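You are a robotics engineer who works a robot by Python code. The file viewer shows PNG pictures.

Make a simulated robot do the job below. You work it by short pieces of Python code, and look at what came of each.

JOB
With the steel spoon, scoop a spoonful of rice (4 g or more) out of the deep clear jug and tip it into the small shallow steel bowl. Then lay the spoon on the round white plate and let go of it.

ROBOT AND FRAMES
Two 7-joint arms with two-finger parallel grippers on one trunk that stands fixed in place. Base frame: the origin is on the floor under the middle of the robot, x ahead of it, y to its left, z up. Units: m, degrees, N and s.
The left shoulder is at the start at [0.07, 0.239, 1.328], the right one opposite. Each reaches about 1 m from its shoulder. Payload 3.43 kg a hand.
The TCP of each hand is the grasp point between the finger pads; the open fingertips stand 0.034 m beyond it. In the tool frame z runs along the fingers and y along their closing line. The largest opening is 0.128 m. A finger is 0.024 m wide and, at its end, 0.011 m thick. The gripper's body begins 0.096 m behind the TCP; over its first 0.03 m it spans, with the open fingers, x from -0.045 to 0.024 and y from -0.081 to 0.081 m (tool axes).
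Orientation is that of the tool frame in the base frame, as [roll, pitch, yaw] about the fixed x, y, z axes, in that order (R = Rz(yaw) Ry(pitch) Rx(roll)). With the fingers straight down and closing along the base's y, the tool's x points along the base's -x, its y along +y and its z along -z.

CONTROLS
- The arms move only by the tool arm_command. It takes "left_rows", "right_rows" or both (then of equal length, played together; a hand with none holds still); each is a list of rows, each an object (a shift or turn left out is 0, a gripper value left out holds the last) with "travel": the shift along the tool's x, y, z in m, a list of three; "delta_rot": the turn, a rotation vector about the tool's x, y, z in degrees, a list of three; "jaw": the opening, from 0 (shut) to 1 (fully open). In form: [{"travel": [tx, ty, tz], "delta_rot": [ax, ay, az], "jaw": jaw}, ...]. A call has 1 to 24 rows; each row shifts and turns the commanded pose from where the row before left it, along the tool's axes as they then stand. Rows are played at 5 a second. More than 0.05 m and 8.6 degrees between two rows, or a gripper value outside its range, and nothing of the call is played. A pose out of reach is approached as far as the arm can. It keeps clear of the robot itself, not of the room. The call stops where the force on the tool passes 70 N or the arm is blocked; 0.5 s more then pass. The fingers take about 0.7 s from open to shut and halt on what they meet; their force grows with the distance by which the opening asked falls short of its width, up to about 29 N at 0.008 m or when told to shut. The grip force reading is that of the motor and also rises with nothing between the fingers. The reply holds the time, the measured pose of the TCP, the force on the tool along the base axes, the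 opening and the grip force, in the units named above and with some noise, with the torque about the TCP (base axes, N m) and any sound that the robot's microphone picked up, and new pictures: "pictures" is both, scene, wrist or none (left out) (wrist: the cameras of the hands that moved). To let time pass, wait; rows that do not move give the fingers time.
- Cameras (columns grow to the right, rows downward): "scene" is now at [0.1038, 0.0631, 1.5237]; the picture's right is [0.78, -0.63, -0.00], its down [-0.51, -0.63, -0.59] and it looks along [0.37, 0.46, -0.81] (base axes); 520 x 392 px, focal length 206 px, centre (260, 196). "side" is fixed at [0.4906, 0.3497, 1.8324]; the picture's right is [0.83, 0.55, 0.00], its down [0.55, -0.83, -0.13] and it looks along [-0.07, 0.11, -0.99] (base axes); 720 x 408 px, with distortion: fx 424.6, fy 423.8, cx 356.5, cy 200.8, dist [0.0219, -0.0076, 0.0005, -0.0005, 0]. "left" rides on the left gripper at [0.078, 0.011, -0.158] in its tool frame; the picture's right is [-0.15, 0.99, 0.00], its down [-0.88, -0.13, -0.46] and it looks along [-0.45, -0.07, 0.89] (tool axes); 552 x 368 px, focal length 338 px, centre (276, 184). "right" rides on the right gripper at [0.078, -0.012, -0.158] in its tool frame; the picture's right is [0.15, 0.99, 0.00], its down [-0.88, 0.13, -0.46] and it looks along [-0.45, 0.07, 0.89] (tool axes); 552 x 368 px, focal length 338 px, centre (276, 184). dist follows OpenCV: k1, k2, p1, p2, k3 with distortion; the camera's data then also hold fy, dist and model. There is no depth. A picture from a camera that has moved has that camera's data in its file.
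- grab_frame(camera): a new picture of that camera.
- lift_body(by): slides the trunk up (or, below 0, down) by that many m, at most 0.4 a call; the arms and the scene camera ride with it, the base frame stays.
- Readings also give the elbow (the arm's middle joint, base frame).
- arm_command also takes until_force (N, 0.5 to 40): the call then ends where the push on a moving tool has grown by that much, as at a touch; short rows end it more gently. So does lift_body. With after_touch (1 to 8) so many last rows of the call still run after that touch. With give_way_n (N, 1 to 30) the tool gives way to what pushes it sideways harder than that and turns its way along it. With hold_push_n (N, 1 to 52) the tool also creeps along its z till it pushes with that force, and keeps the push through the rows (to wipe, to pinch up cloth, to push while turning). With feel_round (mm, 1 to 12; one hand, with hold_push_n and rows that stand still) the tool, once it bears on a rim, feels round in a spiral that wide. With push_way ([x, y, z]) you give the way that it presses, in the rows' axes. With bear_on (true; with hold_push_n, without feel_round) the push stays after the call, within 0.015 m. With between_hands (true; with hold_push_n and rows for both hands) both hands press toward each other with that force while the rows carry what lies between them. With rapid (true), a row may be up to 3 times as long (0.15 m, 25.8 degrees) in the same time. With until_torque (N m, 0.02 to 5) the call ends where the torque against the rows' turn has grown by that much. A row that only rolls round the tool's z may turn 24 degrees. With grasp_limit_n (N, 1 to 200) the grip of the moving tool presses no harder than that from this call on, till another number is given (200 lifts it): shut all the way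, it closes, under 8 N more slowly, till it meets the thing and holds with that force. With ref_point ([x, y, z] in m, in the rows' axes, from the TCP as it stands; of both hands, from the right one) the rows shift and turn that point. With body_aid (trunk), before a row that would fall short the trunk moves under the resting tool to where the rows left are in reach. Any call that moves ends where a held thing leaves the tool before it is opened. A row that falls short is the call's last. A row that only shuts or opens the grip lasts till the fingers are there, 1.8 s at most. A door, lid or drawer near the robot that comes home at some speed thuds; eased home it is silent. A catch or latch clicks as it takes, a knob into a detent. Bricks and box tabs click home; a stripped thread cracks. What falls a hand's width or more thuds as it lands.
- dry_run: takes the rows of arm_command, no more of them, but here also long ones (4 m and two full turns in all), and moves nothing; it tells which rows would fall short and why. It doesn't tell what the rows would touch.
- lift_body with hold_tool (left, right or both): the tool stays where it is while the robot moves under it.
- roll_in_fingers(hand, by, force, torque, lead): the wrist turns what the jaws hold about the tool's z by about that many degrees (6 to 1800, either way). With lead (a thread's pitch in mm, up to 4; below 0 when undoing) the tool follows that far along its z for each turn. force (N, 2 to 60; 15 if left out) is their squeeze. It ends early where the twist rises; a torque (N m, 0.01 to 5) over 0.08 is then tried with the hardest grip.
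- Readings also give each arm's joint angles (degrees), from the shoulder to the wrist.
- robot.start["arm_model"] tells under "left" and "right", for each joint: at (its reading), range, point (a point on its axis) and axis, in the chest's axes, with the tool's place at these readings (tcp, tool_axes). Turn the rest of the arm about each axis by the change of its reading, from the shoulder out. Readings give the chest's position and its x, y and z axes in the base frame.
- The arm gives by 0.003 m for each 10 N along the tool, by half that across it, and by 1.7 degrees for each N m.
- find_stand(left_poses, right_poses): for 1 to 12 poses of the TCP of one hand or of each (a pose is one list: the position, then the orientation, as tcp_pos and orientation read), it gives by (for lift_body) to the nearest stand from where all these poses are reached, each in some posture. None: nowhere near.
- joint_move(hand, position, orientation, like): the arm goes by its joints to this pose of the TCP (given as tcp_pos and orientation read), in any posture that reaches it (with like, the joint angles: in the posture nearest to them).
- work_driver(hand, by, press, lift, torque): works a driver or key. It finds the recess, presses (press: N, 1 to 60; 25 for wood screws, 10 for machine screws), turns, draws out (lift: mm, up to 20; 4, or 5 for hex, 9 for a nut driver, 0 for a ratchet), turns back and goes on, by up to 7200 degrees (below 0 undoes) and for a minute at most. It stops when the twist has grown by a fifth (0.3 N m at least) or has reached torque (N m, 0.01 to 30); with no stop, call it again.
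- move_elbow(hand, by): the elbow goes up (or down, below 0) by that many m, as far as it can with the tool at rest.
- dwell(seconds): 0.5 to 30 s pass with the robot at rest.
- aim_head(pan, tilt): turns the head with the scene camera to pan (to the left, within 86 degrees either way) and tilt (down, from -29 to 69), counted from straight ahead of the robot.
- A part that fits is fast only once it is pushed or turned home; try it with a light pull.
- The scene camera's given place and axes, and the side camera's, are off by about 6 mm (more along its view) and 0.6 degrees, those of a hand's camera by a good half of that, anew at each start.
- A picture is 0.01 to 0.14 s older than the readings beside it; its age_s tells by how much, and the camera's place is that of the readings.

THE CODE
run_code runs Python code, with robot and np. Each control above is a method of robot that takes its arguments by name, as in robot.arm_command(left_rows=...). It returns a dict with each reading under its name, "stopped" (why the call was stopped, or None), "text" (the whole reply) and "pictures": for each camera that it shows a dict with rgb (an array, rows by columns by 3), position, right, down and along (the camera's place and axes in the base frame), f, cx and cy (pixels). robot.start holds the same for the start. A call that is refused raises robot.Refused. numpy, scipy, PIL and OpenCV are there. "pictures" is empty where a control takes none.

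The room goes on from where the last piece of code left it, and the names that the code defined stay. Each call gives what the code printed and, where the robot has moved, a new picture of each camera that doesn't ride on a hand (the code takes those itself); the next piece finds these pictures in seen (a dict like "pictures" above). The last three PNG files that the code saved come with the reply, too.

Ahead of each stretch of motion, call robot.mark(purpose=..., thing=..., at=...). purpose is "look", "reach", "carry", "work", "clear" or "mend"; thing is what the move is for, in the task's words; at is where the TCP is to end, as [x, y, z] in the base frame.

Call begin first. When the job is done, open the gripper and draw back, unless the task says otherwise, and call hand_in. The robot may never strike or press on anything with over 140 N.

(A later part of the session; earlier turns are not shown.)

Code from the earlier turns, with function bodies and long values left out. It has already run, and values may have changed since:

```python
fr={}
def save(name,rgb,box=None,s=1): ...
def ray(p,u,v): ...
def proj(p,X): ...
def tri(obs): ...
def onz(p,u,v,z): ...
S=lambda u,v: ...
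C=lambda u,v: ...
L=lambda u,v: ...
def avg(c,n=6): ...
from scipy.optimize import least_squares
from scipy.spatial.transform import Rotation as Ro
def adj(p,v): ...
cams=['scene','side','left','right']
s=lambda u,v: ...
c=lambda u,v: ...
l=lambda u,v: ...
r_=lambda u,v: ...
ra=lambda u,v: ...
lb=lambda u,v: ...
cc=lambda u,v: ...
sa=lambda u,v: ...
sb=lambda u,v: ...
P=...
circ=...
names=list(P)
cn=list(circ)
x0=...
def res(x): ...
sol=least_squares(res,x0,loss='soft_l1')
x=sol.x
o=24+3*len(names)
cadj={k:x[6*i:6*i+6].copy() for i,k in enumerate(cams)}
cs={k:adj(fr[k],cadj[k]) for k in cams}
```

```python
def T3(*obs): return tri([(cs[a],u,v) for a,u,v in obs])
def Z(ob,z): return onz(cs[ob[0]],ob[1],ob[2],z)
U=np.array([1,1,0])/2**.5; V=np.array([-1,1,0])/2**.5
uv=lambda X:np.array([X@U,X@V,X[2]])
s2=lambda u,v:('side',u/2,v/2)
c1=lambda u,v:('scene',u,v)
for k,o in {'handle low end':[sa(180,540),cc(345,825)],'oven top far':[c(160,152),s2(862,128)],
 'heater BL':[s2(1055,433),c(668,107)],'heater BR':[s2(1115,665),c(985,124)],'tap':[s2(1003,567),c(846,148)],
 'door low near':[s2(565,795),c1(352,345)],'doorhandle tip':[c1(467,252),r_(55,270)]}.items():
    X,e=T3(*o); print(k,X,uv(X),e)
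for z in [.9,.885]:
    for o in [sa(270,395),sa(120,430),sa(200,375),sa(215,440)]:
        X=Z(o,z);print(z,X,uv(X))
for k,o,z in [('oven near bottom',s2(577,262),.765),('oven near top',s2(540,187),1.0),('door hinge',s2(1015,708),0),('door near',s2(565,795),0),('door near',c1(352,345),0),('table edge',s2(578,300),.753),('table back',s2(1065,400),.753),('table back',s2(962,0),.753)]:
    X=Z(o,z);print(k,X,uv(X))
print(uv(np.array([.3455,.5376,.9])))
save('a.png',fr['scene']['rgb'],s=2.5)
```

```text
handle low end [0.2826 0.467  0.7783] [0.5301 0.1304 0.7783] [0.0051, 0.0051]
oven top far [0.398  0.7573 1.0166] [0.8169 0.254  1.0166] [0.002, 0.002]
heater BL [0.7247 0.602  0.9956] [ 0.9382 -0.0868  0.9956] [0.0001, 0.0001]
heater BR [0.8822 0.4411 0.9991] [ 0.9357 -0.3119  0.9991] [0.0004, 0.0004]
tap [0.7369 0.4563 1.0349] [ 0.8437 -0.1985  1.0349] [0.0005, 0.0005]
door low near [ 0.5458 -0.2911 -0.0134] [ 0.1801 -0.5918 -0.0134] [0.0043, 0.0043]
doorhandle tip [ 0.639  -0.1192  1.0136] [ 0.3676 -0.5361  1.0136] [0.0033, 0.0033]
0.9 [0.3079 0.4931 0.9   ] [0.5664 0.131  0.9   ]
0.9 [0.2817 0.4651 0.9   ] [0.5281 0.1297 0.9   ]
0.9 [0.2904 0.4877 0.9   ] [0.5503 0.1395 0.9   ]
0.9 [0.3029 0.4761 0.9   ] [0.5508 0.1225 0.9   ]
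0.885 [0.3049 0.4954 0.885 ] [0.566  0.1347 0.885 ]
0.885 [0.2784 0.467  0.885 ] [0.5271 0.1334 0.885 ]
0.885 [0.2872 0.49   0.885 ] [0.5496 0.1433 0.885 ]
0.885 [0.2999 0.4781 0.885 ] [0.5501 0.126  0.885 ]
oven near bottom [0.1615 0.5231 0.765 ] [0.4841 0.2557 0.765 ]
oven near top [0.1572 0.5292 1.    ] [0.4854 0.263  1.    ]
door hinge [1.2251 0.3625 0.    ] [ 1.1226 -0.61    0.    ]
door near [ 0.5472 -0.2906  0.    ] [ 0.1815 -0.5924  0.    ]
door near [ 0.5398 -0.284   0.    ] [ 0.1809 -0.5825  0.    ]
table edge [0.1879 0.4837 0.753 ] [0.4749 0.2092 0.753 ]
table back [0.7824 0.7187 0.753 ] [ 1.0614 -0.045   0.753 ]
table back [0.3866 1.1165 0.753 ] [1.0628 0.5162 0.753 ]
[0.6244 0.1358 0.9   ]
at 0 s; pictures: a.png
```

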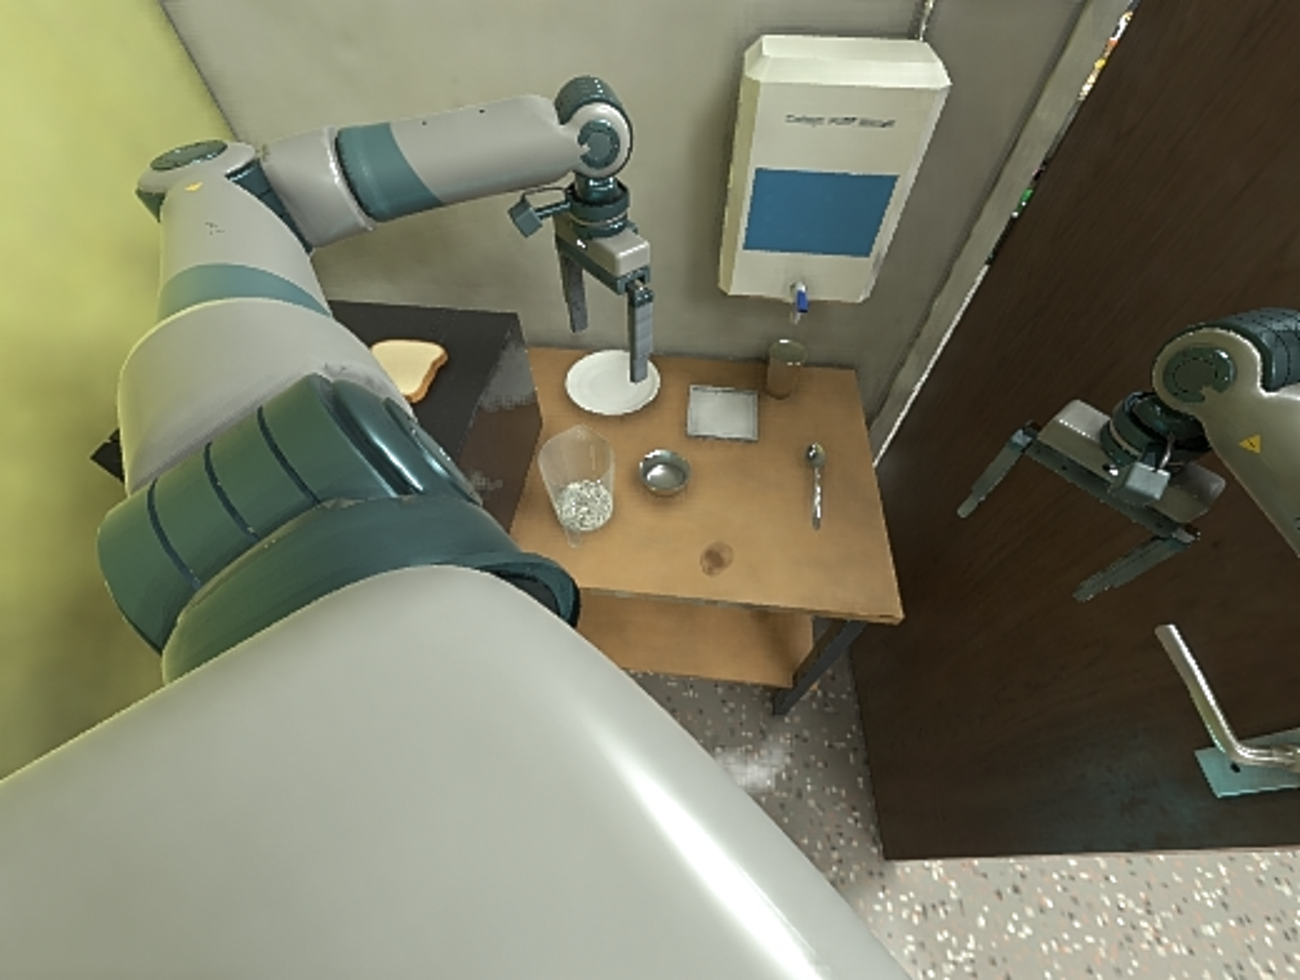

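```python
AM=robot.start['arm_model']
chest0=np.array(robot.start['chest position']); CA=np.array(robot.start['chest axes']).T
def fk(h,q,dz=0,full=False):
    m=AM[h]; R=np.eye(3); t=np.zeros(3); pts=[];axs=[]
    for i in range(7):
        p=np.array(m['point'][i]); a=np.array(m['axis'][i]); a=a/np.linalg.norm(a)
        pts.append(R@p+t); axs.append(R@a)
        Ri=Ro.from_rotvec(a*np.radians(q[i]-m['at'][i])).as_matrix()
        t=R@(p-Ri@p)+t; R=R@Ri
    X=CA@(R@np.array(m['tcp'])+t)+chest0+[0,0,dz]
    Rt=CA@R@np.array(m['tool_axes']).T
    if full: return X,Rt,np.array(pts)@CA.T+chest0+[0,0,dz],np.array(axs)@CA.T
    return X,Rt
for h in ['left','right']:
    X,R,pts,_=fk(h,AM[h]['at'],full=True); print(h,X,Ro.from_matrix(R).as_euler('xyz',degrees=True)); print(pts)
def ik(h,X,R,q0,dz=0,w=1e-4,margin=1.0):
    rg=np.array(AM[h]['range']); q0=np.clip(q0,rg[:,0]+margin+.01,rg[:,1]-margin-.01)
    def f(q):
        x,r=fk(h,q,dz); return np.r_[(x-X),0.2*Ro.from_matrix(r@R.T).as_rotvec(),w*np.radians(q-q0)]
    s=least_squares(f,q0,bounds=(rg[:,0]+margin,rg[:,1]-margin))
    e=f(s.x); return s.x,np.linalg.norm(e[:3]),np.degrees(np.linalg.norm(e[3:6])/.2)
def dirv(yaw,down=0):
    y,d=np.radians([yaw,down]); return np.array([np.cos(y)*np.cos(d),np.sin(y)*np.cos(d),-np.sin(d)])
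def Rtool(yaw,down,camup=False):
    z=dirv(yaw,down); y=dirv(yaw+90)
    if camup: y=-y
    return np.c_[np.cross(y,z),y,z]
def eul(R): return [float(a) for a in Ro.from_matrix(R).as_euler('xyz',degrees=True)]
def pose(X,R): return [float(a) for a in X]+eul(R)
J=np.array([.3455,.5376,0])
q0=np.array([60,-20,-80,70,-100,50,-100.])
for name,X,R in [('handle45',np.array([.277,.467,.86])-0.015*dirv(45),Rtool(45,0,True)),
   ('handle45dn',np.array([.277,.467,.86])-0.015*dirv(45),Rtool(45,0,False)),
   ('body90',J+[0,-.02,.83],Rtool(90,0,True)),
   ('body80',J+[0,0,.83]-.02*dirv(80),Rtool(80,0,True))]:
  for dz in [0,-.1,-.2]:
    best=min((ik('right',X,R,q0+np.r_[0,0,0,0,a,b,c_],dz) for a,b,c_ in [(0,0,0),(180,-100,180),(100,0,100),(100,-100,100)]),key=lambda t:t[1]+t[2]*.003)
    print(name,dz,np.round(best[0]),round(best[1],4),round(best[2],1))
  print(robot.find_stand(right_poses=[pose(X,R)])['text'])
```

```text
left [0.4282 0.5493 1.0873] [ 179.9426    0.1145 -179.9485]
[[0.0695 0.1634 1.3269]
 [0.0695 0.2396 1.3269]
 [0.0725 0.3675 1.3151]
 [0.112  0.6655 1.2897]
 [0.2228 0.6481 1.2992]
 [0.4277 0.5491 1.3233]
 [0.4278 0.5491 1.2683]]
right [0.6268 0.022  1.0364] [ 179.9427    0.1375 -179.9714]
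[[ 0.0697 -0.1632  1.3269]
 [ 0.0697 -0.2393  1.327 ]
 [ 0.19   -0.2587  1.286 ]
 [ 0.4787 -0.2738  1.1999]
 [ 0.5459 -0.1848  1.2154]
 [ 0.6262  0.0217  1.2724]
 [ 0.6263  0.0218  1.2174]]
handle45 0 [  4. -22. -90.  60.  86.  44. 101.] 0.0059 1.4
handle45 -0.1 [  5. -22. -90.  76. 103.  46.  78.] 0.0002 0.0
handle45 -0.2 [  8. -22. -90.  92. 119.  50.  59.] 0.0109 2.7
code7:40: UserWarning: Gimbal lock detected. Setting third angle to zero since it is not possible to uniquely determine all angles.
  print(robot.find_stand(right_poses=[pose(X,R)])['text'])
by: None
handle45dn 0 [  4. -22. -90.  60.  86.  44. -79.] 0.0058 1.4
handle45dn -0.1 [   5.  -22.  -90.   76.  103.   46. -102.] 0.0001 0.0
handle45dn -0.2 [  8. -22. -90.  92. -61. -50.  59.] 0.0109 2.7
by: None
body90 0 [  29.  -22.  -90.   47.    0.   17. -151.] 0.032 4.1
body90 -0.1 [  35.  -22.  -90.   57.    0.   10. -145.] 0.0056 0.5
body90 -0.2 [ 50. -21. -98.  72. -67.  -9. -61.] 0.0 0.0
by: -0.4
body80 0 [  26.  -22.  -90.   49. -146.  -14.   -7.] 0.0289 3.1
body80 -0.1 [ 30. -22. -90.  61.  79.   9. 132.] 0.0038 0.2
body80 -0.2 [ 46. -22. -99.  76. -43. -22. -87.] 0.0 0.0
by: None
at 0 s; pictures: scene, side
```

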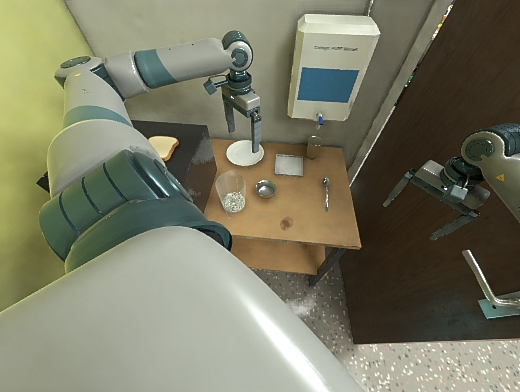

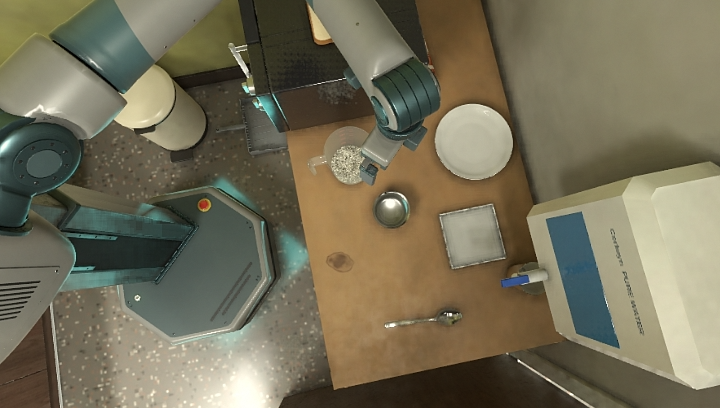

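```python
import warnings; warnings.filterwarnings('ignore')
for k,o,z in [('wall base',s2(360,177),0),('wall base',s2(485,156),0),('oven handle',s2(463,92),.97),('oven door',s2(515,190),1.0),('knob',s2(487,175),.95),('oven top',s2(540,187),1.017)]:
    X=Z(o,z);print(k,X,uv(X))
def Rsp(yaw,pitch=0,roll=0):
    # spoon frame: x to the tip, y left, z up (level as it lies on the table); pitch>0 tip down
    return Ro.from_euler('ZYX',[yaw,pitch,roll],degrees=True).as_matrix()
def held(Bp,Rs,beta,Lg=0.12):
    Rt=Rs@Rtool(0,beta); G=Bp-Lg*Rs[:,0]
    return G-0.024*Rt[:,2],Rt
B=np.array([.4957,.4937,.80])
for beta in [45,55]:
  for yaw,pit,rol in [(60,0,0),(75,0,0),(90,0,0),(45,20,85),(30,20,85),(60,20,85),(90,20,-85),(105,20,-85),(120,20,-85),(45,35,60),(105,35,-60)]:
    X,R=held(B,Rsp(yaw,pit,rol),beta); W=X-.236*R[:,2]
    print(beta,yaw,pit,rol,'W',np.round(W,3),robot.find_stand(right_poses=[pose(X,R)])['text'])
```

```text
wall base [-0.5907  0.541   0.    ] [-0.0351  0.8002  0.    ]
wall base [-0.3864  0.7363  0.    ] [0.2474 0.7938 0.    ]
oven handle [0.0159 0.5774 0.97  ] [0.4195 0.397  0.97  ]
oven door [0.1378 0.5125 1.    ] [0.4599 0.2649 1.    ]
knob [0.0818 0.5195 0.95  ] [0.4251 0.3095 0.95  ]
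oven top [0.164  0.5256 1.017 ] [0.4876 0.2557 1.017 ]
45 60 0 0 W [0.344 0.231 0.984] by: -0.1
45 75 0 0 W [0.417 0.2   0.984] by: -0.1
45 90 0 0 W [0.496 0.19  0.984] by: -0.3
45 45 20 85 W [0.427 0.166 0.919] by: -0.2
45 30 20 85 W [0.345 0.195 0.919] by: -0.1
45 60 20 85 W [0.514 0.16  0.919] by: -0.3
45 90 20 -85 W [0.313 0.214 0.919] by: -0.1
45 105 20 -85 W [0.391 0.176 0.919] by: -0.1
45 120 20 -85 W [0.477 0.16  0.919] by: -0.2
45 45 35 60 W [0.47  0.242 1.05 ] by: -0.2
45 105 35 -60 W [0.393 0.263 1.05 ] by: -0.2
55 60 0 0 W [0.361 0.261 1.013] by: -0.1
55 75 0 0 W [0.426 0.234 1.013] by: -0.2
55 90 0 0 W [0.496 0.225 1.013] by: -0.3
55 45 20 85 W [0.471 0.169 0.909] by: -0.2
55 30 20 85 W [0.388 0.187 0.909] by: -0.1
55 60 20 85 W [0.556 0.174 0.909] by: -0.4
55 90 20 -85 W [0.284 0.247 0.909] by: -0.1
55 105 20 -85 W [0.355 0.201 0.909] by: -0.1
55 120 20 -85 W [0.435 0.174 0.909] by: -0.2
55 45 35 60 W [0.513 0.251 1.042] by: -0.2
55 105 35 -60 W [0.359 0.292 1.042] by: -0.1
at 0 s; pictures: scene, side
```

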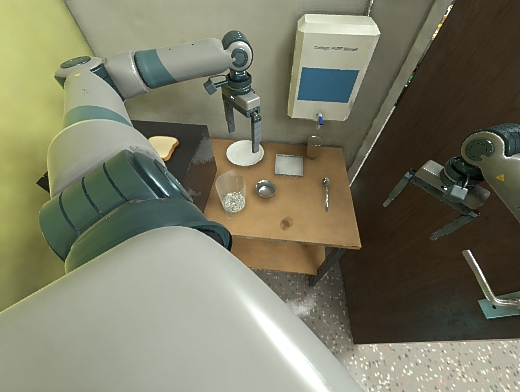

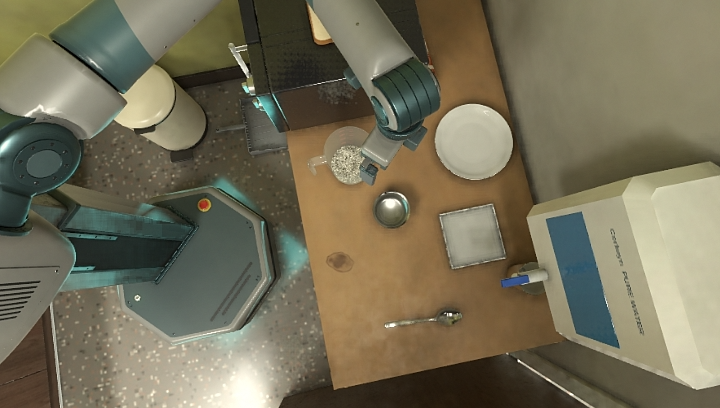

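```python
st=dict(robot.start)
def cur(h,s=None):
    s=s or st
    return np.array(s[h+'_tcp_pos']),Ro.from_euler('xyz',s[h+'_orientation'],degrees=True).as_matrix()
def rows_from(p0,path,jaws=None):
    X,R=p0; out=[]
    for i,(X1,R1) in enumerate(path):
        d={'travel':[float(a) for a in R.T@(X1-X)],'delta_rot':[float(a) for a in np.degrees(Ro.from_matrix(R.T@R1).as_rotvec())]}
        if jaws is not None and jaws[i] is not None: d['jaw']=float(jaws[i])
        out.append(d); X,R=X1,R1
    return out
sp_end=np.array([.6366,.2478,.756]); sp_tip=np.array([.7811,.3752,.763])
dsp=(sp_tip-sp_end);dsp[2]=0;dsp/=np.linalg.norm(dsp); yaw_sp=np.degrees(np.arctan2(dsp[1],dsp[0])); print(yaw_sp)
for beta in [45,50,55]:
    R=Rtool(yaw_sp,beta); X=sp_end+.04*dsp-.026*R[:,2]+[0,0,.006]
    r=robot.dry_run(right_rows=rows_from(cur('right'),[(X,R)])); print(beta,X,{k:v for k,v in r.items() if k!='pictures'})
    print(robot.find_stand(right_poses=[pose(X,R)])['text'])
for yaw,dl in [(45,15),(45,25),(45,35)]:
    R=Rtool(yaw,dl); X=J+[0,0,.83]-.018*R[:,2]
    r=robot.dry_run(left_rows=rows_from(cur('left'),[(X-.08*R[:,2],R),(X,R)])); print(yaw,dl,X,r['text'])
    print(robot.find_stand(left_poses=[pose(X,R),pose(X-.08*R[:,2],R)])['text'])
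```

```text
41.40136389168768
45 [0.6528 0.2621 0.7804] {'stopped': None, 'text': 'every row is in reach', 'every row is in reach': ''}
by: -0.3
50 [0.6541 0.2632 0.7819] {'stopped': None, 'text': 'every row is in reach', 'every row is in reach': ''}
by: -0.3
55 [0.6554 0.2644 0.7833] {'stopped': None, 'text': 'every row is in reach', 'every row is in reach': ''}
by: -0.3
45 15 [0.3332 0.5253 0.8347] left hand would fall short: row 1 (row 1: joint 4 at its end (1 is at the shoulder); short by 0.159 m and 47.0 degrees; another posture of the arm reaches the last pose; with body_aid the robot looks for a place from which the rows are in reach)
by: 0.0
45 25 [0.334  0.5261 0.8376] left hand would fall short: row 1 (row 1: joint 4 at its end (1 is at the shoulder); short by 0.136 m and 39.0 degrees; another posture of the arm reaches the last pose; with body_aid the robot looks for a place from which the rows are in reach)
by: 0.0
45 35 [0.3351 0.5272 0.8403] left hand would fall short: row 1 (row 1: joint 4 at its end (1 is at the shoulder); short by 0.114 m and 31.0 degrees; another posture of the arm reaches the last pose; with body_aid the robot looks for a place from which the rows are in reach)
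by: 0.0
at 0 s; pictures: scene, side
```

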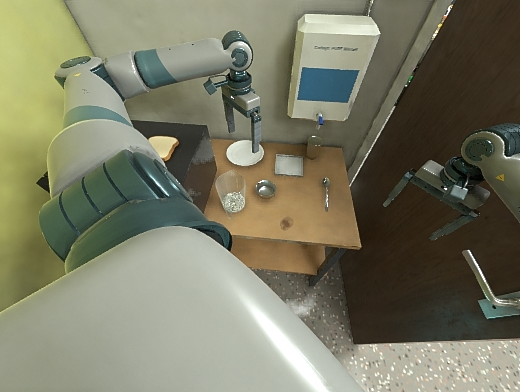

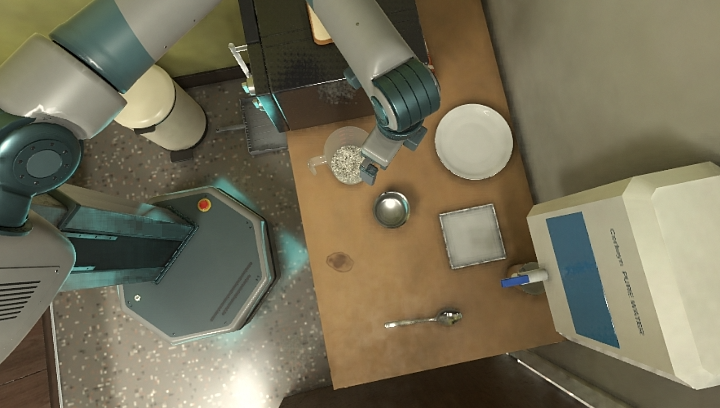

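```python
from scipy.spatial.transform import Slerp
def interp(a,b,n,ease=False):
    sl=Slerp([0,1],Ro.from_matrix([a[1],b[1]])); out=[]
    for t in np.arange(1,n+1)/n:
        if ease: t=t*t*(3-2*t)
        out.append((a[0]+(b[0]-a[0])*t,sl(t).as_matrix()))
    return out
for yaw,dl in [(45,25),(45,45),(45,60)]:
    R=Rtool(yaw,dl); X=J+[0,0,.83]-.018*R[:,2]
    path=interp(cur('left'),(X-.08*R[:,2],R),14)+interp((X-.08*R[:,2],R),(X,R),4)
    print(dl,robot.dry_run(left_rows=rows_from(cur('left'),path))['text'])
def box_d(Pw,lo,hi):
    Q=np.c_[Pw@U,Pw@V,Pw[:,2]]; d=np.maximum(np.maximum(np.array(lo)-Q,Q-np.array(hi)),0); return np.linalg.norm(d,axis=1).min()
def armpts(h,q,dz=0):
    X,R,p,_=fk(h,q,dz,True)
    seg=lambda a,b:a+np.linspace(0,1,12)[:,None]*(b-a)
    return np.r_[seg(p[1],p[3]),seg(p[3],p[4]),seg(p[4],p[5])],p
def oven_d(Pw): return min(box_d(Pw,[.455,.254,.75],[.82,.75,1.02]),box_d(Pw,[.41,.29,.85],[.46,.75,1.0]))
rng=np.random.default_rng(0)
def allsol(h,X,R,dz=0,n=60):
    rg=np.array(AM[h]['range']); out=[]
    for i in range(n):
        q,e,a=ik(h,X,R,rng.uniform(rg[:,0],rg[:,1]),dz)
        if e<5e-4 and a<.2: out.append(q)
    return sorted(out,key=lambda q:(q[5]>0,q[0]))
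R=Rtool(45,25); X=J+[0,0,.83]-.018*R[:,2]
for q in allsol('left',X,R):
    Pw,p=armpts('left',q); print(np.round(q),np.round(p[3],2),round(oven_d(Pw),3))
```

```text
25 left hand would fall short: row 8, 9, 10, 11, 12, 13, 14 (row 8: joint 4 at its end (1 is at the shoulder); short by 0.02 m and 6.0 degrees; another posture of the arm reaches the last pose; with body_aid the robot looks for a place from which the rows are in reach)
45 left hand would fall short: row 10, 11, 12, 13, 14 (row 10: joint 4 at its end (1 is at the shoulder); short by 0.014 m and 4.0 degrees; another posture of the arm reaches the last pose; with body_aid the robot looks for a place from which the rows are in reach)
60 every row is in reach
[-38.  27.   3. 123. -42. -57.  82.] [-0.14  0.43  1.01] 0.097
[-38.  20.   8. 123. -41. -52.  75.] [-0.15  0.39  0.99] 0.111
[-38.  19.   9. 123. -40. -51.  73.] [-0.15  0.38  0.99] 0.115
[-29.  -5.  29. 123. -19. -35.  32.] [-0.12  0.22  0.94] 0.133
[-16. -21.  49. 123.  12. -33. -14.] [-0.02  0.11  0.93] 0.133
[-15. -22.  50. 123.  13. -33. -16.] [-0.02  0.1   0.93] 0.133
[-15. -22.  50. 123.  13. -33. -16.] [-0.02  0.1   0.93] 0.133
[-10.  66. -57. 123. -36. -93. 125.] [0.05 0.62 1.13] 0.011
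[  2.  68. -73. 123. -33. -97. 130.] [0.09 0.63 1.14] 0.005
[  5.  69. -76. 123. -33. -98. 131.] [0.09 0.63 1.14] 0.006
[  20.   69.  -95.  123.  -30. -101.  137.] [0.13 0.63 1.15] 0.014
[  26.   69. -102.  123.  -28. -102.  139.] [0.14 0.63 1.16] 0.019
[ 48. -22. 130. 123.  42. -76. -97.] [0.36 0.1  1.04] 0.133
[ 48. -22. 130. 123.  42. -76. -97.] [0.36 0.1  1.04] 0.133
[ 48. -22. 130. 123.  42. -76. -97.] [0.36 0.1  1.04] 0.133
[ 48. -22. 130. 123.  42. -76. -97.] [0.36 0.1  1.04] 0.133
[ 48. -22. 130. 123.  42. -76. -97.] [0.36 0.1  1.04] 0.133
[ 48. -22. 130. 123.  42. -76. -97.] [0.36 0.1  1.04] 0.133
[  52.   63. -136.  123.  -20. -108.  154.] [0.23 0.61 1.18] 0.054
[  57.   60. -144.  123.  -17. -110.  158.] [0.25 0.6  1.18] 0.065
[  57.   60. -144.  123.  -17. -110.  158.] [0.25 0.6  1.18] 0.066
[  59.  -10.  146.  123.   38.  -89. -112.] [0.42 0.18 1.08] 0.133
[  59.   59. -146.  123.  -16. -110.  160.] [0.26 0.6  1.18] 0.07
[  59.  -10.  146.  123.   38.  -89. -112.] [0.42 0.18 1.08] 0.133
[154. 121. 146. 123. -40. -85. 115.] [-0.01  0.6   1.1 ] 0.006
[168. 114. 125. 123. -36. -93. 124.] [0.05 0.62 1.13] 0.012
[ -36.   11.   15.  123.  144.   45. -117.] [-0.15  0.33  0.97] 0.129
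[ -36.   11.   15.  123.  144.   45. -117.] [-0.15  0.33  0.97] 0.13
[-14.  65. -51. 123. 143.  92. -57.] [0.04 0.62 1.12] 0.015
[  44.   66. -124.  123.  157.  106.  -32.] [0.19 0.62 1.17] 0.039
[  56.   61. -142.  123.  163.  110.  -23.] [0.24 0.6  1.18] 0.063
[  57.   60. -143.  123.  163.  110.  -22.] [0.25 0.6  1.18] 0.064
[  59.  -10.  146.  123. -142.   89.   68.] [0.42 0.18 1.08] 0.133
[154. 121. 146. 123. 140.  85. -65.] [-0.01  0.6   1.1 ] 0.006
[156. 119. 142. 123. 141.  87. -63.] [0.   0.6  1.11] 0.011
[168. 114. 125. 123. 144.  93. -56.] [0.05 0.62 1.13] 0.012
at 0 s; pictures: scene, side
```

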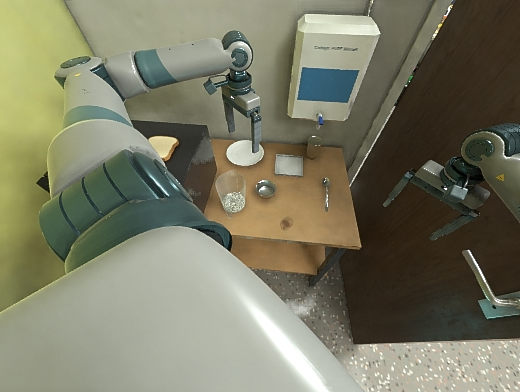

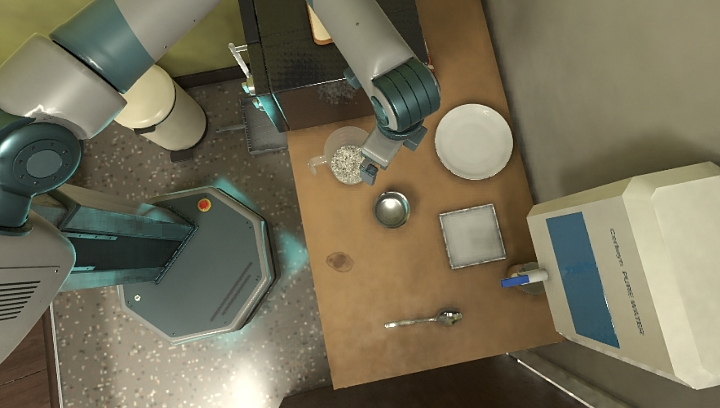

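```python
def handpts(X,R,w=0.128):
    p=[]
    for s_ in [-1,1]:
        for z in np.linspace(.034,-.096,8):
            t=.011+(.034-z)/.13*.014
            for x in [-.012,.012]: p+= [[x,s_*w/2,z],[x,s_*(w/2+t),z]]
    for z in [-.096,-.126,-.15]:
        for x in [-.045,-.01,.024]:
            for y in np.linspace(-.081,.081,5): p.append([x,y,z])
    for x in [.055,.105]:
        for y in [-.035,.035]:
            for z in [-.145,-.19]: p.append([x,y,z])
    for z in [-.17,-.2,-.236,-.27]:
        for a in np.arange(8)*np.pi/4: p.append([.05*np.cos(a),.05*np.sin(a),z])
    return X+np.array(p)@R.T
def jug_d(Pw):
    r=np.hypot(Pw[:,0]-J[0],Pw[:,1]-J[1]); rr=np.interp(Pw[:,2],[.753,.903],[.049,.06])
    d=np.hypot(np.maximum(r-rr,0),np.maximum(Pw[:,2]-.903,0)).min()
    return min(d,box_d(Pw,[.525,.122,.78],[.57,.142,.897]))
dl=30; R=Rtool(45,dl); Xg=J+[0,0,.845]-.017*R[:,2]
print('grasp',jug_d(handpts(Xg,R)),oven_d(handpts(Xg,R)))
qL0=np.array(AM['left']['at'])
for pre in [Xg-.085*U+[0,0,.03],Xg-.085*U+[0,0,.0],Xg-.085*U-.02*V+[0,0,.06]]:
  for like in [[-45,30,0,130,-40,-55,75],[-45,15,10,130,-30,-45,55]]:
    q,e,a=ik('left',pre,R,np.array(like,float)); 
    m=[]
    for t in np.linspace(0,1,21):
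        qq=qL0+(q-qL0)*t; X_,R_=fk('left',qq); H=handpts(X_,R_); Pw,p=armpts('left',qq)
        m.append([oven_d(Pw),oven_d(H),jug_d(H)])
    print(np.round(pre,3),np.round(q),e<1e-3,np.round(p[3],2),np.round(np.min(m,0),3),np.argmin(m,0))
Xs=(sp_end+.04*dsp-.026*Rtool(yaw_sp,50)[:,2]+[0,0,.1],Rtool(yaw_sp,50))
for dz in [0,.05,.1]:
  for yaw,pit,rol in [(60,0,0),(75,0,0),(45,20,85),(35,20,85),(90,20,-85),(105,20,-85),(45,35,65),(100,35,-65)]:
    X,R=held(B+[0,0,dz],Rsp(yaw,pit,rol),50); a=held(B+[0,0,dz+.02],Rsp(yaw),50)
    path=interp(cur('right'),Xs,6)+interp(Xs,a,6)+interp(a,(X,R),8)
    print(dz,yaw,pit,rol,robot.dry_run(right_rows=rows_from(cur('right'),path))['text'][:230])
```

```text
grasp 0.0076015266234706405 0.02916478733406419
[0.275 0.467 0.884] [-47.  23.   1. 139. -40. -65.  75.] True [-0.2   0.41  1.03] [0.016 0.03  0.   ] [12 20  9]
[0.275 0.467 0.884] [-45.   7.  12. 139. -33. -54.  56.] True [-0.21  0.3   1.  ] [0.01 0.03 0.  ] [10 20 11]
[0.275 0.467 0.853] [-46.  22.   0. 134. -43. -62.  77.] True [-0.19  0.4   1.03] [0.009 0.03  0.   ] [13 20  9]
[0.275 0.467 0.853] [-44.   5.  12. 134. -35. -49.  59.] True [-0.2   0.29  1.  ] [0.003 0.03  0.   ] [10 20 11]
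[0.289 0.453 0.914] [   7.   68.  -82.  143.  -33. -114.  123.] False [0.1  0.62 1.14] [0.056 0.013 0.   ] [19 10  6]
[0.289 0.453 0.914] [   7.   68.  -82.  143.  -33. -114.  123.] False [0.1  0.62 1.14] [0.056 0.013 0.   ] [19 10  6]
0 60 0 0 every row is in reach
0 75 0 0 every row is in reach
0 45 20 85 right hand would fall short: row 11, 12, 13, 14 (row 11: the arm would meet the robot's body; short by 0.01 m and 0.0 degrees; another posture of the arm reaches the last pose; with body_aid the robot looks for a place from which 
0 35 20 85 right hand would fall short: row 10, 11, 12, 13, 14, 15 (row 10: the arm would meet the robot's body; short by 0.009 m and 0.0 degrees; another posture of the arm reaches the last pose; with body_aid the robot looks for a place fr
0 90 20 -85 right hand would fall short: row 12, 17, 18, 19, 20 (row 12: joint 7 at its end (1 is at the shoulder); short by 0.021 m and 5.0 degrees; the last pose is in reach with the trunk moved by -0.05 m; with body_aid the robot looks for
0 105 20 -85 right hand would fall short: row 10, 11, 12, 13, 14, 15, 17, 18, 19, 20 (row 10: joint 7 at its end (1 is at the shoulder); short by 0.02 m and 7.0 degrees; another posture of the arm reaches the last pose; with body_aid the robot
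0 45 35 65 right hand would fall short: row 11, 12, 13, 14, 15 (row 11: the arm would meet the robot's body; short by 0.01 m and 0.0 degrees; another posture of the arm reaches the last pose; with body_aid the robot looks for a place from wh
0 100 35 -65 right hand would fall short: row 10, 11, 12, 13, 14, 15, 16, 17, 18, 19, 20 (row 10: joint 7 at its end (1 is at the shoulder); short by 0.007 m and 2.0 degrees; the last pose is in reach with the trunk moved by -0.05 m; with body
0.05 60 0 0 every row is in reach
0.05 75 0 0 every row is in reach
0.05 45 20 85 right hand would fall short: row 12, 13 (row 12: the arm would meet the robot's body; short by 0.05 m and 1.0 degrees; another posture of the arm reaches the last pose; with body_aid the robot looks for a place from which the rows
0.05 35 20 85 right hand would fall short: row 11, 12, 13, 14, 15 (row 11: the arm would meet the robot's body; short by 0.051 m and 2.0 degrees; another posture of the arm reaches the last pose; with body_aid the robot looks for a place from w
0.05 90 20 -85 right hand would fall short: row 12, 18, 19, 20 (row 12: joint 7 at its end (1 is at the shoulder); short by 0.013 m and 3.0 degrees; another posture of the arm reaches the last pose; with body_aid the robot looks for a place from
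0.05 105 20 -85 right hand would fall short: row 10, 11, 12, 13, 14, 18, 19, 20 (row 10: joint 7 at its end (1 is at the shoulder); short by 0.015 m and 6.0 degrees; another posture of the arm reaches the last pose; with body_aid the robot looks 
0.05 45 35 65 right hand would fall short: row 12, 13, 14 (row 12: the arm would meet the robot's body; short by 0.05 m and 1.0 degrees; another posture of the arm reaches the last pose; with body_aid the robot looks for a place from which the 
0.05 100 35 -65 right hand would fall short: row 11, 12, 13, 14, 15, 16, 17, 18, 19, 20 (row 11: joint 7 at its end (1 is at the shoulder); short by 0.03 m and 11.0 degrees; another posture of the arm reaches the last pose; with body_aid the robo
0.1 60 0 0 every row is in reach
0.1 75 0 0 every row is in reach
0.1 45 20 85 right hand would fall short: row 12, 13 (row 12: the arm would meet the robot's body; short by 0.038 m and 0.0 degrees; another posture of the arm reaches the last pose; with body_aid the robot looks for a place from which the row
0.1 35 20 85 right hand would fall short: row 11, 12, 13, 14 (row 11: the arm would meet the robot's body; short by 0.042 m and 1.0 degrees; another posture of the arm reaches the last pose; with body_aid the robot looks for a place from which
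0.1 90 20 -85 right hand would fall short: row 18, 19, 20 (row 18: joint 2, 5 at its end (1 is at the shoulder); short by 0.002 m and 6.0 degrees; another posture of the arm reaches the last pose; with body_aid the robot looks for a place from 
0.1 105 20 -85 right hand would fall short: row 10, 11, 12, 13, 14, 18, 19, 20 (row 10: joint 7 at its end (1 is at the shoulder); short by 0.014 m and 5.0 degrees; another posture of the arm reaches the last pose; with body_aid the robot looks 
0.1 45 35 65 right hand would fall short: row 12, 13, 14 (row 12: the arm would meet the robot's body; short by 0.038 m and 0.0 degrees; another posture of the arm reaches the last pose; with body_aid the robot looks for a place from which the
0.1 100 35 -65 right hand would fall short: row 11, 12, 13, 14, 15, 16, 17, 18, 19, 20 (row 11: joint 7 at its end (1 is at the shoulder); short by 0.028 m and 9.0 degrees; another posture of the arm reaches the last pose; with body_aid the robo
at 0 s; pictures: scene, side
```

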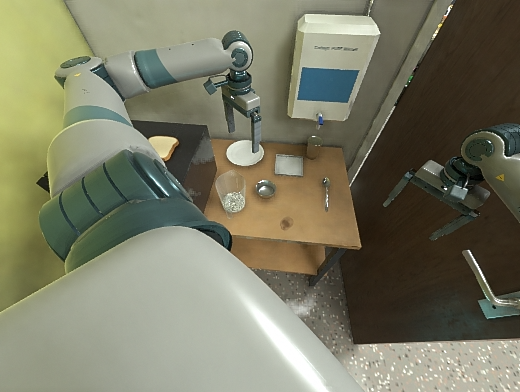

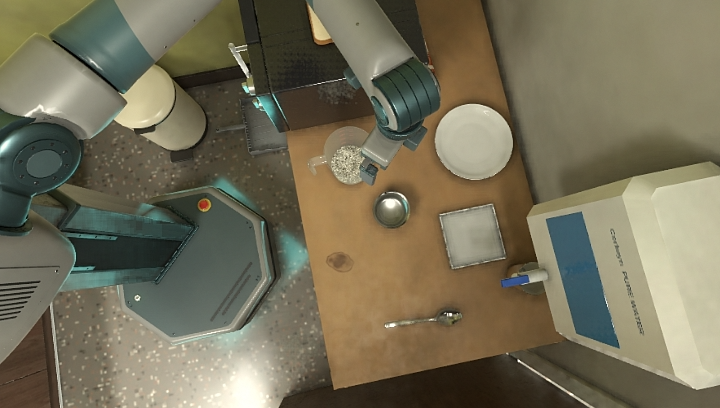

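```python
def path_clear(h,qa,qb,dz=0,n=15):
    m=[]
    for t in np.linspace(0,1,n):
        qq=qa+(qb-qa)*t; X_,R_=fk(h,qq,dz); H=handpts(X_,R_); Pw,p=armpts(h,qq,dz)
        m.append([oven_d(Pw)-.055,oven_d(H),jug_d(H),box_d(H,[.475,-.4,.7],[1.06,.8,.755])])
    return np.min(m,0)
import time; t0=time.time()
out=[]
for dz in [0,.12]:
  for (du,dv,z,yaw,dl) in [(-.12,0,.87,45,12),(-.15,-.05,.88,45,12),(-.13,-.1,.9,45,12),(-.1,-.15,.92,45,12),(-.05,-.2,.95,45,12),(-.1,-.1,.95,30,12),(-.1,-.05,.95,45,0),(-.1,-.12,.98,45,0),(-.05,-.12,1.0,30,0),(-.05,-.2,1.0,30,10),(-.05,-.15,.95,10,10)]:
    X=J+du*U+dv*V+[0,0,z]; R=Rtool(yaw,dl)
    for like in [[-40,35,-5,125,-40,-60,85],[-40,15,5,125,-30,-45,55]]:
        q,e,a=ik('left',X,R,np.array(like,float),dz)
        if e>1e-3: continue
        print(dz,(du,dv,z,yaw,dl),np.round(q),np.round(armpts('left',q,dz)[1][3],2),np.round(path_clear('left',qL0,q,dz),3))
print(time.time()-t0)
```

```text
0 (-0.12, 0, 0.87, 45, 12) [-47.  25. -11. 126. -75. -66. 101.] [-0.2   0.41  1.04] [-0.055  0.034  0.     0.025]
0 (-0.12, 0, 0.87, 45, 12) [-48.   4.   5. 126. -78. -42.  94.] [-0.23  0.28  1.02] [-0.055  0.034  0.     0.049]
0 (-0.15, -0.05, 0.88, 45, 12) [-43.  19. -17. 128. -78. -69.  94.] [-0.19  0.37  1.01] [-0.049  0.085  0.     0.016]
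0 (-0.15, -0.05, 0.88, 45, 12) [-46.   3.  -3. 128. -81. -49.  90.] [-0.22  0.26  1.01] [-0.051  0.087  0.     0.039]
0 (-0.13, -0.1, 0.9, 45, 12) [-36.  16. -18. 130. -75. -70.  84.] [-0.15  0.35  0.97] [-0.05   0.11   0.     0.033]
0 (-0.13, -0.1, 0.9, 45, 12) [-39.  -2.  -3. 130. -77. -47.  77.] [-0.18  0.22  0.97] [-0.055  0.112  0.     0.056]
0 (-0.1, -0.15, 0.92, 45, 12) [-27.  13. -19. 130. -70. -71.  74.] [-0.09  0.33  0.94] [-0.049  0.112  0.     0.053]
0 (-0.1, -0.15, 0.92, 45, 12) [-31.  -5.  -4. 130. -71. -49.  66.] [-0.12  0.2   0.94] [-0.055  0.112  0.028  0.079]
0 (-0.05, -0.2, 0.95, 45, 12) [-15.  13. -18. 129. -63. -75.  65.] [-0.01  0.33  0.91] [-0.055  0.112  0.047  0.084]
0 (-0.05, -0.2, 0.95, 45, 12) [-19.  -5.  -4. 129. -64. -54.  54.] [-0.04  0.2   0.91] [-0.055  0.112  0.068  0.113]
0 (-0.1, -0.1, 0.95, 30, 12) [-41.  28. -12. 139. -62. -60.  80.] [-0.15  0.44  1.02] [-0.034  0.107  0.     0.077]
0 (-0.1, -0.1, 0.95, 30, 12) [-42.   3.   6. 139. -49. -34.  57.] [-0.19  0.27  0.99] [-0.054  0.107  0.009  0.1  ]
0 (-0.1, -0.05, 0.95, 45, 0) [-40.  23. -13. 131. -83. -70.  94.] [-0.16  0.4   1.  ] [-0.055  0.082  0.     0.067]
0 (-0.1, -0.05, 0.95, 45, 0) [-42.   8.  -2. 131. -86. -52.  92.] [-0.19  0.3   0.99] [-0.055  0.082  0.     0.086]
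0 (-0.1, -0.12, 0.98, 45, 0) [-31.  16. -18. 134. -82. -70.  80.] [-0.12  0.35  0.96] [-0.049  0.112  0.     0.078]
0 (-0.1, -0.12, 0.98, 45, 0) [-34.   1.  -6. 134. -84. -51.  77.] [-0.14  0.25  0.95] [-0.05   0.112  0.016  0.098]
0 (-0.05, -0.12, 1.0, 30, 0) [-34.  30. -10. 137. -68. -58.  83.] [-0.11  0.45  1.  ] [-0.045  0.112  0.029  0.119]
0 (-0.05, -0.12, 1.0, 30, 0) [-34.   2.  11. 137. -54. -27.  59.] [-0.14  0.26  0.95] [-0.055  0.112  0.055  0.136]
0 (-0.05, -0.2, 1.0, 30, 10) [-19.  25. -18. 139. -52. -69.  62.] [-0.03  0.41  0.94] [-0.053  0.112  0.07   0.116]
0 (-0.05, -0.2, 1.0, 30, 10) [-22.   6.  -3. 139. -45. -51.  44.] [-0.06  0.28  0.92] [-0.055  0.112  0.077  0.136]
0 (-0.05, -0.15, 0.95, 10, 10) [-38.  41.  -8. 133. -55. -42.  86.] [-0.1   0.52  1.05] [-0.033  0.094  0.01   0.117]
0 (-0.05, -0.15, 0.95, 10, 10) [-38.  22.   7. 133. -33. -25.  56.] [-0.15  0.41  1.  ] [-0.05   0.095  0.033  0.117]
0.12 (-0.12, 0, 0.87, 45, 12) [-38.  25. -20. 103. -81. -69. 118.] [-0.15  0.41  1.12] [-0.008  0.014  0.     0.077]
0.12 (-0.12, 0, 0.87, 45, 12) [-40.  17. -10. 103. -87. -58. 117.] [-0.17  0.36  1.11] [-0.005  0.028  0.     0.078]
0.12 (-0.15, -0.05, 0.88, 45, 12) [-36.  20. -23. 106. -83. -71. 112.] [-0.14  0.38  1.1 ] [0.001 0.048 0.    0.075]
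0.12 (-0.15, -0.05, 0.88, 45, 12) [-38.  12. -14. 106. -89. -61. 112.] [-0.17  0.32  1.1 ] [0.003 0.065 0.    0.085]
0.12 (-0.13, -0.1, 0.9, 45, 12) [-31.  17. -23. 108. -81. -70. 104.] [-0.12  0.36  1.08] [0.006 0.087 0.    0.089]
0.12 (-0.13, -0.1, 0.9, 45, 12) [-34.   8. -13. 108. -86. -58. 102.] [-0.14  0.29  1.08] [0.011 0.109 0.    0.102]
0.12 (-0.1, -0.15, 0.92, 45, 12) [-25.  15. -22. 109. -77. -69.  95.] [-0.08  0.34  1.06] [0.007 0.11  0.    0.107]
0.12 (-0.1, -0.15, 0.92, 45, 12) [-28.   4. -11. 109. -83. -56.  93.] [-0.1   0.27  1.05] [0.013 0.135 0.    0.115]
0.12 (-0.05, -0.2, 0.95, 45, 12) [-17.  13. -20. 110. -71. -69.  86.] [-0.02  0.33  1.04] [0.017 0.13  0.037 0.131]
0.12 (-0.05, -0.2, 0.95, 45, 12) [-20.   1.  -7. 110. -77. -53.  81.] [-0.05  0.24  1.03] [0.019 0.156 0.05  0.132]
0.12 (-0.1, -0.1, 0.95, 30, 12) [-36.  27. -18. 118. -76. -57. 101.] [-0.13  0.43  1.12] [0.022 0.098 0.012 0.142]
0.12 (-0.1, -0.1, 0.95, 30, 12) [-40.  11.  -3. 118. -79. -37.  95.] [-0.17  0.32  1.1 ] [0.022 0.106 0.017 0.14 ]
0.12 (-0.1, -0.05, 0.95, 45, 0) [-34.  24. -21. 109. -89. -75. 112.] [-0.12  0.41  1.1 ] [0.006 0.048 0.017 0.101]
0.12 (-0.1, -0.05, 0.95, 45, 0) [-36.  17. -13. 109. -94. -65. 112.] [-0.15  0.36  1.1 ] [0.007 0.064 0.013 0.103]
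0.12 (-0.1, -0.12, 0.98, 45, 0) [-28.  19. -23. 113. -88. -74. 101.] [-0.1   0.37  1.07] [0.015 0.094 0.029 0.125]
0.12 (-0.1, -0.12, 0.98, 45, 0) [-31.  11. -15. 113. -93. -63. 101.] [-0.12  0.31  1.07] [0.013 0.115 0.028 0.128]
0.12 (-0.05, -0.12, 1.0, 30, 0) [-30.  31. -19. 116. -83. -60. 105.] [-0.09  0.45  1.11] [0.019 0.099 0.032 0.144]
0.12 (-0.05, -0.12, 1.0, 30, 0) [-33.  21.  -9. 116. -87. -47. 104.] [-0.12  0.39  1.09] [0.018 0.117 0.04  0.144]
0.12 (-0.05, -0.2, 1.0, 30, 10) [-22.  22. -19. 120. -65. -58.  82.] [-0.05  0.39  1.06] [0.022 0.141 0.081 0.172]
0.12 (-0.05, -0.2, 1.0, 30, 10) [-26.   0.   1. 120. -63. -33.  65.] [-0.09  0.24  1.05] [0.026 0.175 0.1   0.172]
0.12 (-0.05, -0.15, 0.95, 10, 10) [-31.  39. -19. 113. -78. -40. 111.] [-0.08  0.5   1.14] [0.008 0.091 0.01  0.117]
0.12 (-0.05, -0.15, 0.95, 10, 10) [-33.   7.  12. 113. -37.  -2.  50.] [-0.14  0.3   1.07] [0.015 0.09  0.037 0.117]
27.19442844390869
at 0 s; pictures: none, as the robot has not moved
```

```python
def swivel_family(h,X,R,q0,dz,step=12,n=14):
    res_=[]
    q,e,a=ik(h,X,R,np.array(q0,float),dz)
    for sgn in [1,-1]:
        qq=q.copy(); prev=None
        for i in range(n):
            x,r,p,ax=fk(h,qq,dz,True)
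            Jm=np.r_[np.cross(ax,x-p).T,ax.T]; nv=np.linalg.svd(Jm)[2][-1]
            if prev is None: nv=nv*sgn*np.sign(nv[2])
            elif nv@prev<0: nv=-nv
            prev=nv
            qq,e,a=ik(h,X,R,qq+step*nv,dz)
            if e>1e-3 or a>.3: break
            res_.append((sgn*(i+1),qq.copy()))
    res_.append((0,q)); return [b for a,b in sorted(res_,key=lambda t:t[0])]
for dz in [.0,.12]:
  for dl,hg in [(12,.085),(35,.10)]:
    R=Rtool(45,dl); X=J+[0,0,.753+hg]-.016*R[:,2]; print('dz',dz,'dl',dl)
    for q in swivel_family('left',X,R,[-20,50,-35,120,-45,-80,110],dz,20,7):
        Pw,p=armpts('left',q,dz); print(np.round(q),np.round(p[3],2),round(oven_d(Pw),3))
```

```text
dz 0.0 dl 12
[  27.   63. -108.  116.  -36. -114.  142.] [0.16 0.61 1.12] 0.002
[  27.   63. -108.  116.  -36. -114.  142.] [0.16 0.61 1.12] 0.002
[  25.   63. -106.  116.  -37. -113.  141.] [0.16 0.61 1.12] 0.0
[  14.   64.  -91.  116.  -41. -110.  136.] [0.12 0.61 1.12] 0.0
[   3.   63.  -76.  116.  -45. -105.  131.] [0.09 0.61 1.11] 0.0
[  -8.   61.  -62.  116.  -49. -100.  127.] [0.05 0.6  1.1 ] 0.002
[-18.  58. -48. 116. -53. -94. 122.] [0.01 0.59 1.08] 0.0
[-27.  52. -34. 116. -57. -87. 116.] [-0.03  0.57  1.07] 0.024
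[-33.  44. -22. 116. -60. -77. 111.] [-0.08  0.53  1.05] 0.056
[-37.  35. -10. 116. -63. -67. 105.] [-0.12  0.48  1.02] 0.085
[-38.  24.  -1. 116. -66. -55.  98.] [-0.14  0.42  1.  ] 0.113
[-37.  14.   9. 116. -66. -43.  91.] [-0.16  0.35  0.98] 0.134
[-35.   4.  17. 116. -64. -31.  82.] [-0.15  0.28  0.96] 0.141
[-32.  -4.  25. 116. -59. -22.  71.] [-0.13  0.22  0.95] 0.141
[-29.  -9.  30. 116. -49. -16.  58.] [-0.11  0.19  0.94] 0.141
dz 0.0 dl 35
[  56.   73. -131.  131.  -16.  -96.  145.] [0.18 0.64 1.23] 0.07
[  44.   75. -116.  131.  -17.  -95.  140.] [0.16 0.65 1.22] 0.063
[  31.   76. -101.  131.  -18.  -93.  136.] [0.13 0.65 1.21] 0.056
[ 19.  76. -87. 131. -19. -92. 132.] [0.11 0.65 1.2 ] 0.051
[  6.  76. -72. 131. -20. -91. 129.] [0.09 0.65 1.19] 0.045
[ -7.  74. -57. 131. -21. -89. 125.] [0.07 0.64 1.18] 0.04
[-18.  71. -42. 131. -22. -87. 119.] [0.04 0.64 1.17] 0.033
[-28.  66. -28. 131. -23. -84. 112.] [0.   0.62 1.15] 0.031
[-35.  58. -16. 131. -24. -80. 103.] [-0.04  0.6   1.12] 0.04
[-38.  48.  -6. 131. -24. -75.  91.] [-0.08  0.56  1.08] 0.033
[-39.  37.   3. 131. -23. -69.  78.] [-0.12  0.5   1.04] 0.055
[-37.  26.  10. 131. -21. -64.  64.] [-0.14  0.43  1.  ] 0.083
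[-34.  16.  18. 131. -17. -60.  50.] [-0.14  0.36  0.97] 0.109
[-31.   6.  25. 131. -12. -57.  36.] [-0.12  0.3   0.95] 0.121
[-26.  -3.  32. 131.  -6. -55.  21.] [-0.09  0.24  0.93] 0.124
dz 0.12 dl 12
[  39.   43. -138.   93.  -13. -114.  170.] [0.26 0.52 1.18] 0.091
[  33.   47. -126.   93.  -22. -111.  162.] [0.22 0.54 1.18] 0.067
[  25.   50. -112.   93.  -30. -108.  155.] [0.18 0.55 1.17] 0.046
[  16.   52.  -98.   93.  -37. -104.  149.] [0.14 0.56 1.17] 0.026
[  6.  52. -83.  93. -44. -99. 143.] [0.1  0.56 1.16] 0.02
[ -3.  50. -69.  93. -50. -94. 138.] [0.06 0.55 1.15] 0.036
[-12.  47. -54.  93. -56. -87. 133.] [0.02 0.54 1.14] 0.028
[-19.  43. -41.  93. -63. -80. 128.] [-0.02  0.51  1.13] 0.044
[-25.  36. -27.  93. -69. -70. 124.] [-0.06  0.48  1.11] 0.072
[-29.  28. -15.  93. -76. -60. 121.] [-0.09  0.43  1.1 ] 0.1
[-30.  19.  -3.  93. -83. -49. 118.] [-0.11  0.38  1.08] 0.124
[-30.  10.   7.  93. -91. -38. 117.] [-0.11  0.32  1.07] 0.141
[ -28.    2.   17.   93. -101.  -27.  119.] [-0.11  0.26  1.06] 0.141
[ -26.   -5.   26.   93. -113.  -19.  126.] [-0.09  0.22  1.05] 0.141
[ -23.   -9.   32.   93. -127.  -14.  136.] [-0.07  0.19  1.05] 0.141
dz 0.12 dl 35
[  50.   58. -136.  111.  -13.  -93.  160.] [0.24 0.59 1.27] 0.098
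[  40.   62. -122.  111.  -17.  -91.  152.] [0.2  0.6  1.26] 0.087
[  29.   64. -107.  111.  -20.  -89.  146.] [0.17 0.61 1.25] 0.078
[ 18.  65. -92. 111. -23. -86. 140.] [0.13 0.61 1.24] 0.07
[  6.  64. -77. 111. -26. -84. 135.] [0.1  0.61 1.23] 0.063
[ -5.  62. -62. 111. -28. -81. 129.] [0.07 0.61 1.22] 0.057
[-15.  59. -48. 111. -30. -77. 122.] [0.03 0.59 1.21] 0.054
[-23.  53. -34. 111. -32. -72. 114.] [-0.01  0.57  1.19] 0.056
[-30.  46. -21. 111. -34. -67. 105.] [-0.06  0.54  1.16] 0.066
[-33.  36. -10. 111. -35. -60.  94.] [-0.09  0.49  1.14] 0.072
[-34.  27.   0. 111. -34. -53.  81.] [-0.12  0.43  1.11] 0.088
[-33.  17.   9. 111. -31. -46.  68.] [-0.13  0.37  1.09] 0.109
[-31.   8.  17. 111. -26. -41.  54.] [-0.12  0.31  1.07] 0.12
[-28.   1.  24. 111. -20. -37.  40.] [-0.11  0.26  1.06] 0.124
[-25.  -6.  32. 111. -12. -35.  24.] [-0.08  0.21  1.05] 0.124
at 0 s; pictures: none, as the robot has not moved
```

```python
_M={h:(np.array(AM[h]['point']),np.array([np.array(a)/np.linalg.norm(a) for a in AM[h]['axis']]),np.array(AM[h]['at']),np.array(AM[h]['tcp']),np.array(AM[h]['tool_axes']).T) for h in AM}
def _K(a): return np.array([[0,-a[2],a[1]],[a[2],0,-a[0]],[-a[1],a[0],0]])
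_KK={h:[(_K(a),_K(a)@_K(a)) for a in _M[h][1]] for h in AM}
I3=np.eye(3)
def fk(h,q,dz=0,full=False):
    Pp,A,at,tcp,TA=_M[h]; th=np.radians(np.asarray(q)-at); sn=np.sin(th); c1_=1-np.cos(th)
    R=CA; t=chest0+[0,0,dz]; pts=np.empty((7,3)); axs=np.empty((7,3))
    for i in range(7):
        pts[i]=R@Pp[i]+t; axs[i]=R@A[i]
        R=R@(I3+sn[i]*_KK[h][i][0]+c1_[i]*_KK[h][i][1]); t=pts[i]-R@Pp[i]
    return (R@tcp+t,R@TA,pts,axs) if full else (R@tcp+t,R@TA)
H0=handpts(np.zeros(3),I3); ts=np.linspace(0,1,10)[:,None]
def body(h,q,dz=0):
    X,R,p,_=fk(h,q,dz,True)
    return X,R,X+H0@R.T,np.r_[p[1]+ts*(p[3]-p[1]),p[3]+ts*(p[5]-p[3])],p
_,_,HR,AR,_=body('right',AM['right']['at']); RP=np.r_[HR[::6],AR]
def clear(q):
    X,R,H,A,p=body('left',q); allp=np.r_[H[::4],A]
    chest=np.linalg.norm(np.maximum(np.maximum([-.15,-.16,.98]-A[5:],A[5:]-[.13,.16,1.45]),0),axis=1).min()-.06
    return X,np.array([oven_d(A)-.06,oven_d(H),min(jug_d(H),jug_d(A)-.06),box_d(H,[.475,-.4,.7],[1.06,.8,.755]),np.linalg.norm(allp[:,None]-RP[None],axis=2).min()-.1,chest])
Rg=Rtool(45,14); Xg=J+[0,0,.838]-.018*Rg[:,2]
Xpre=Xg-.115*U+[0,0,.035]
qpre,e,a=ik('left',Xpre,Rg,np.array([-45,10,0,128,-75,-50,95.])); print(qpre,e,clear(qpre)[1])
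need=np.array([.04,.04,.035,.03,.03,.02])
def ev(qs,n=10):
    L_=0;pen=0;mn=np.full(6,9.);prev=None
    for qa,qb in zip(qs[:-1],qs[1:]):
        for t in np.linspace(0,1,n):
            X,cl=clear(qa+(qb-qa)*t); mn=np.minimum(mn,cl)
            pen+=np.maximum(need-cl,0).sum()
            if prev is not None: L_+=np.linalg.norm(X-prev)
            prev=X
        L_+=.1*np.linalg.norm(np.radians(qb-qa))
    return L_+10*pen,L_,mn
rg=np.array(AM['left']['range'],float); rg[3,1]=133
best=None;t0=time.time()
for q0_ in [[25,25,-20,125,10,-70,20],[0,40,0,125,0,-40,40]]:
    m=np.array(q0_,float); sg=np.full(7,15.)
    for it in range(16):
        Sx=np.clip(m+sg*rng.normal(size=(50,7)),rg[:,0]+5,rg[:,1]-3); f=[ev([qL0,q,qpre],8)[0] for q in Sx]
        el=Sx[np.argsort(f)[:8]]; m=el.mean(0); sg=.6*sg+.5*el.std(0)
    X,R,H,A,p=body('left',m); print(np.round(m),np.round(X,3),np.round(R[:,2],2),'elbow',np.round(p[3],2),'wrist',np.round(p[5],2),ev([qL0,m,qpre],20),time.time()-t0)
```

```text
[-49.9907  10.1434  -0.0132 129.2797 -74.3064 -50.2653  92.8821] 9.270133922356774e-09 [0.1516 0.0352 0.0502 0.1025 0.3475 0.0615]
[  47.   25.   18.  128.  -45. -110.   34.] [0.465 0.651 1.347] [ 0.23  0.92 -0.32] elbow [0.37 0.43 1.09] wrist [0.41 0.43 1.42] (np.float64(2.1819853952170263), np.float64(1.5433738457643331), array([0.0387, 0.0352, 0.0055, 0.0959, 0.1792, 0.0615])) 14.468558073043823
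[  54.   11.   31.  127.  -67. -109.   53.] [0.406 0.641 1.282] [-0.01  0.81 -0.59] elbow [0.42 0.34 1.1 ] wrist [0.41 0.45 1.42] (np.float64(2.0570706260852), np.float64(1.590459573658038), array([0.038 , 0.0352, 0.0091, 0.099 , 0.185 , 0.0615])) 26.966258764266968
at 0 s; pictures: none, as the robot has not moved
```

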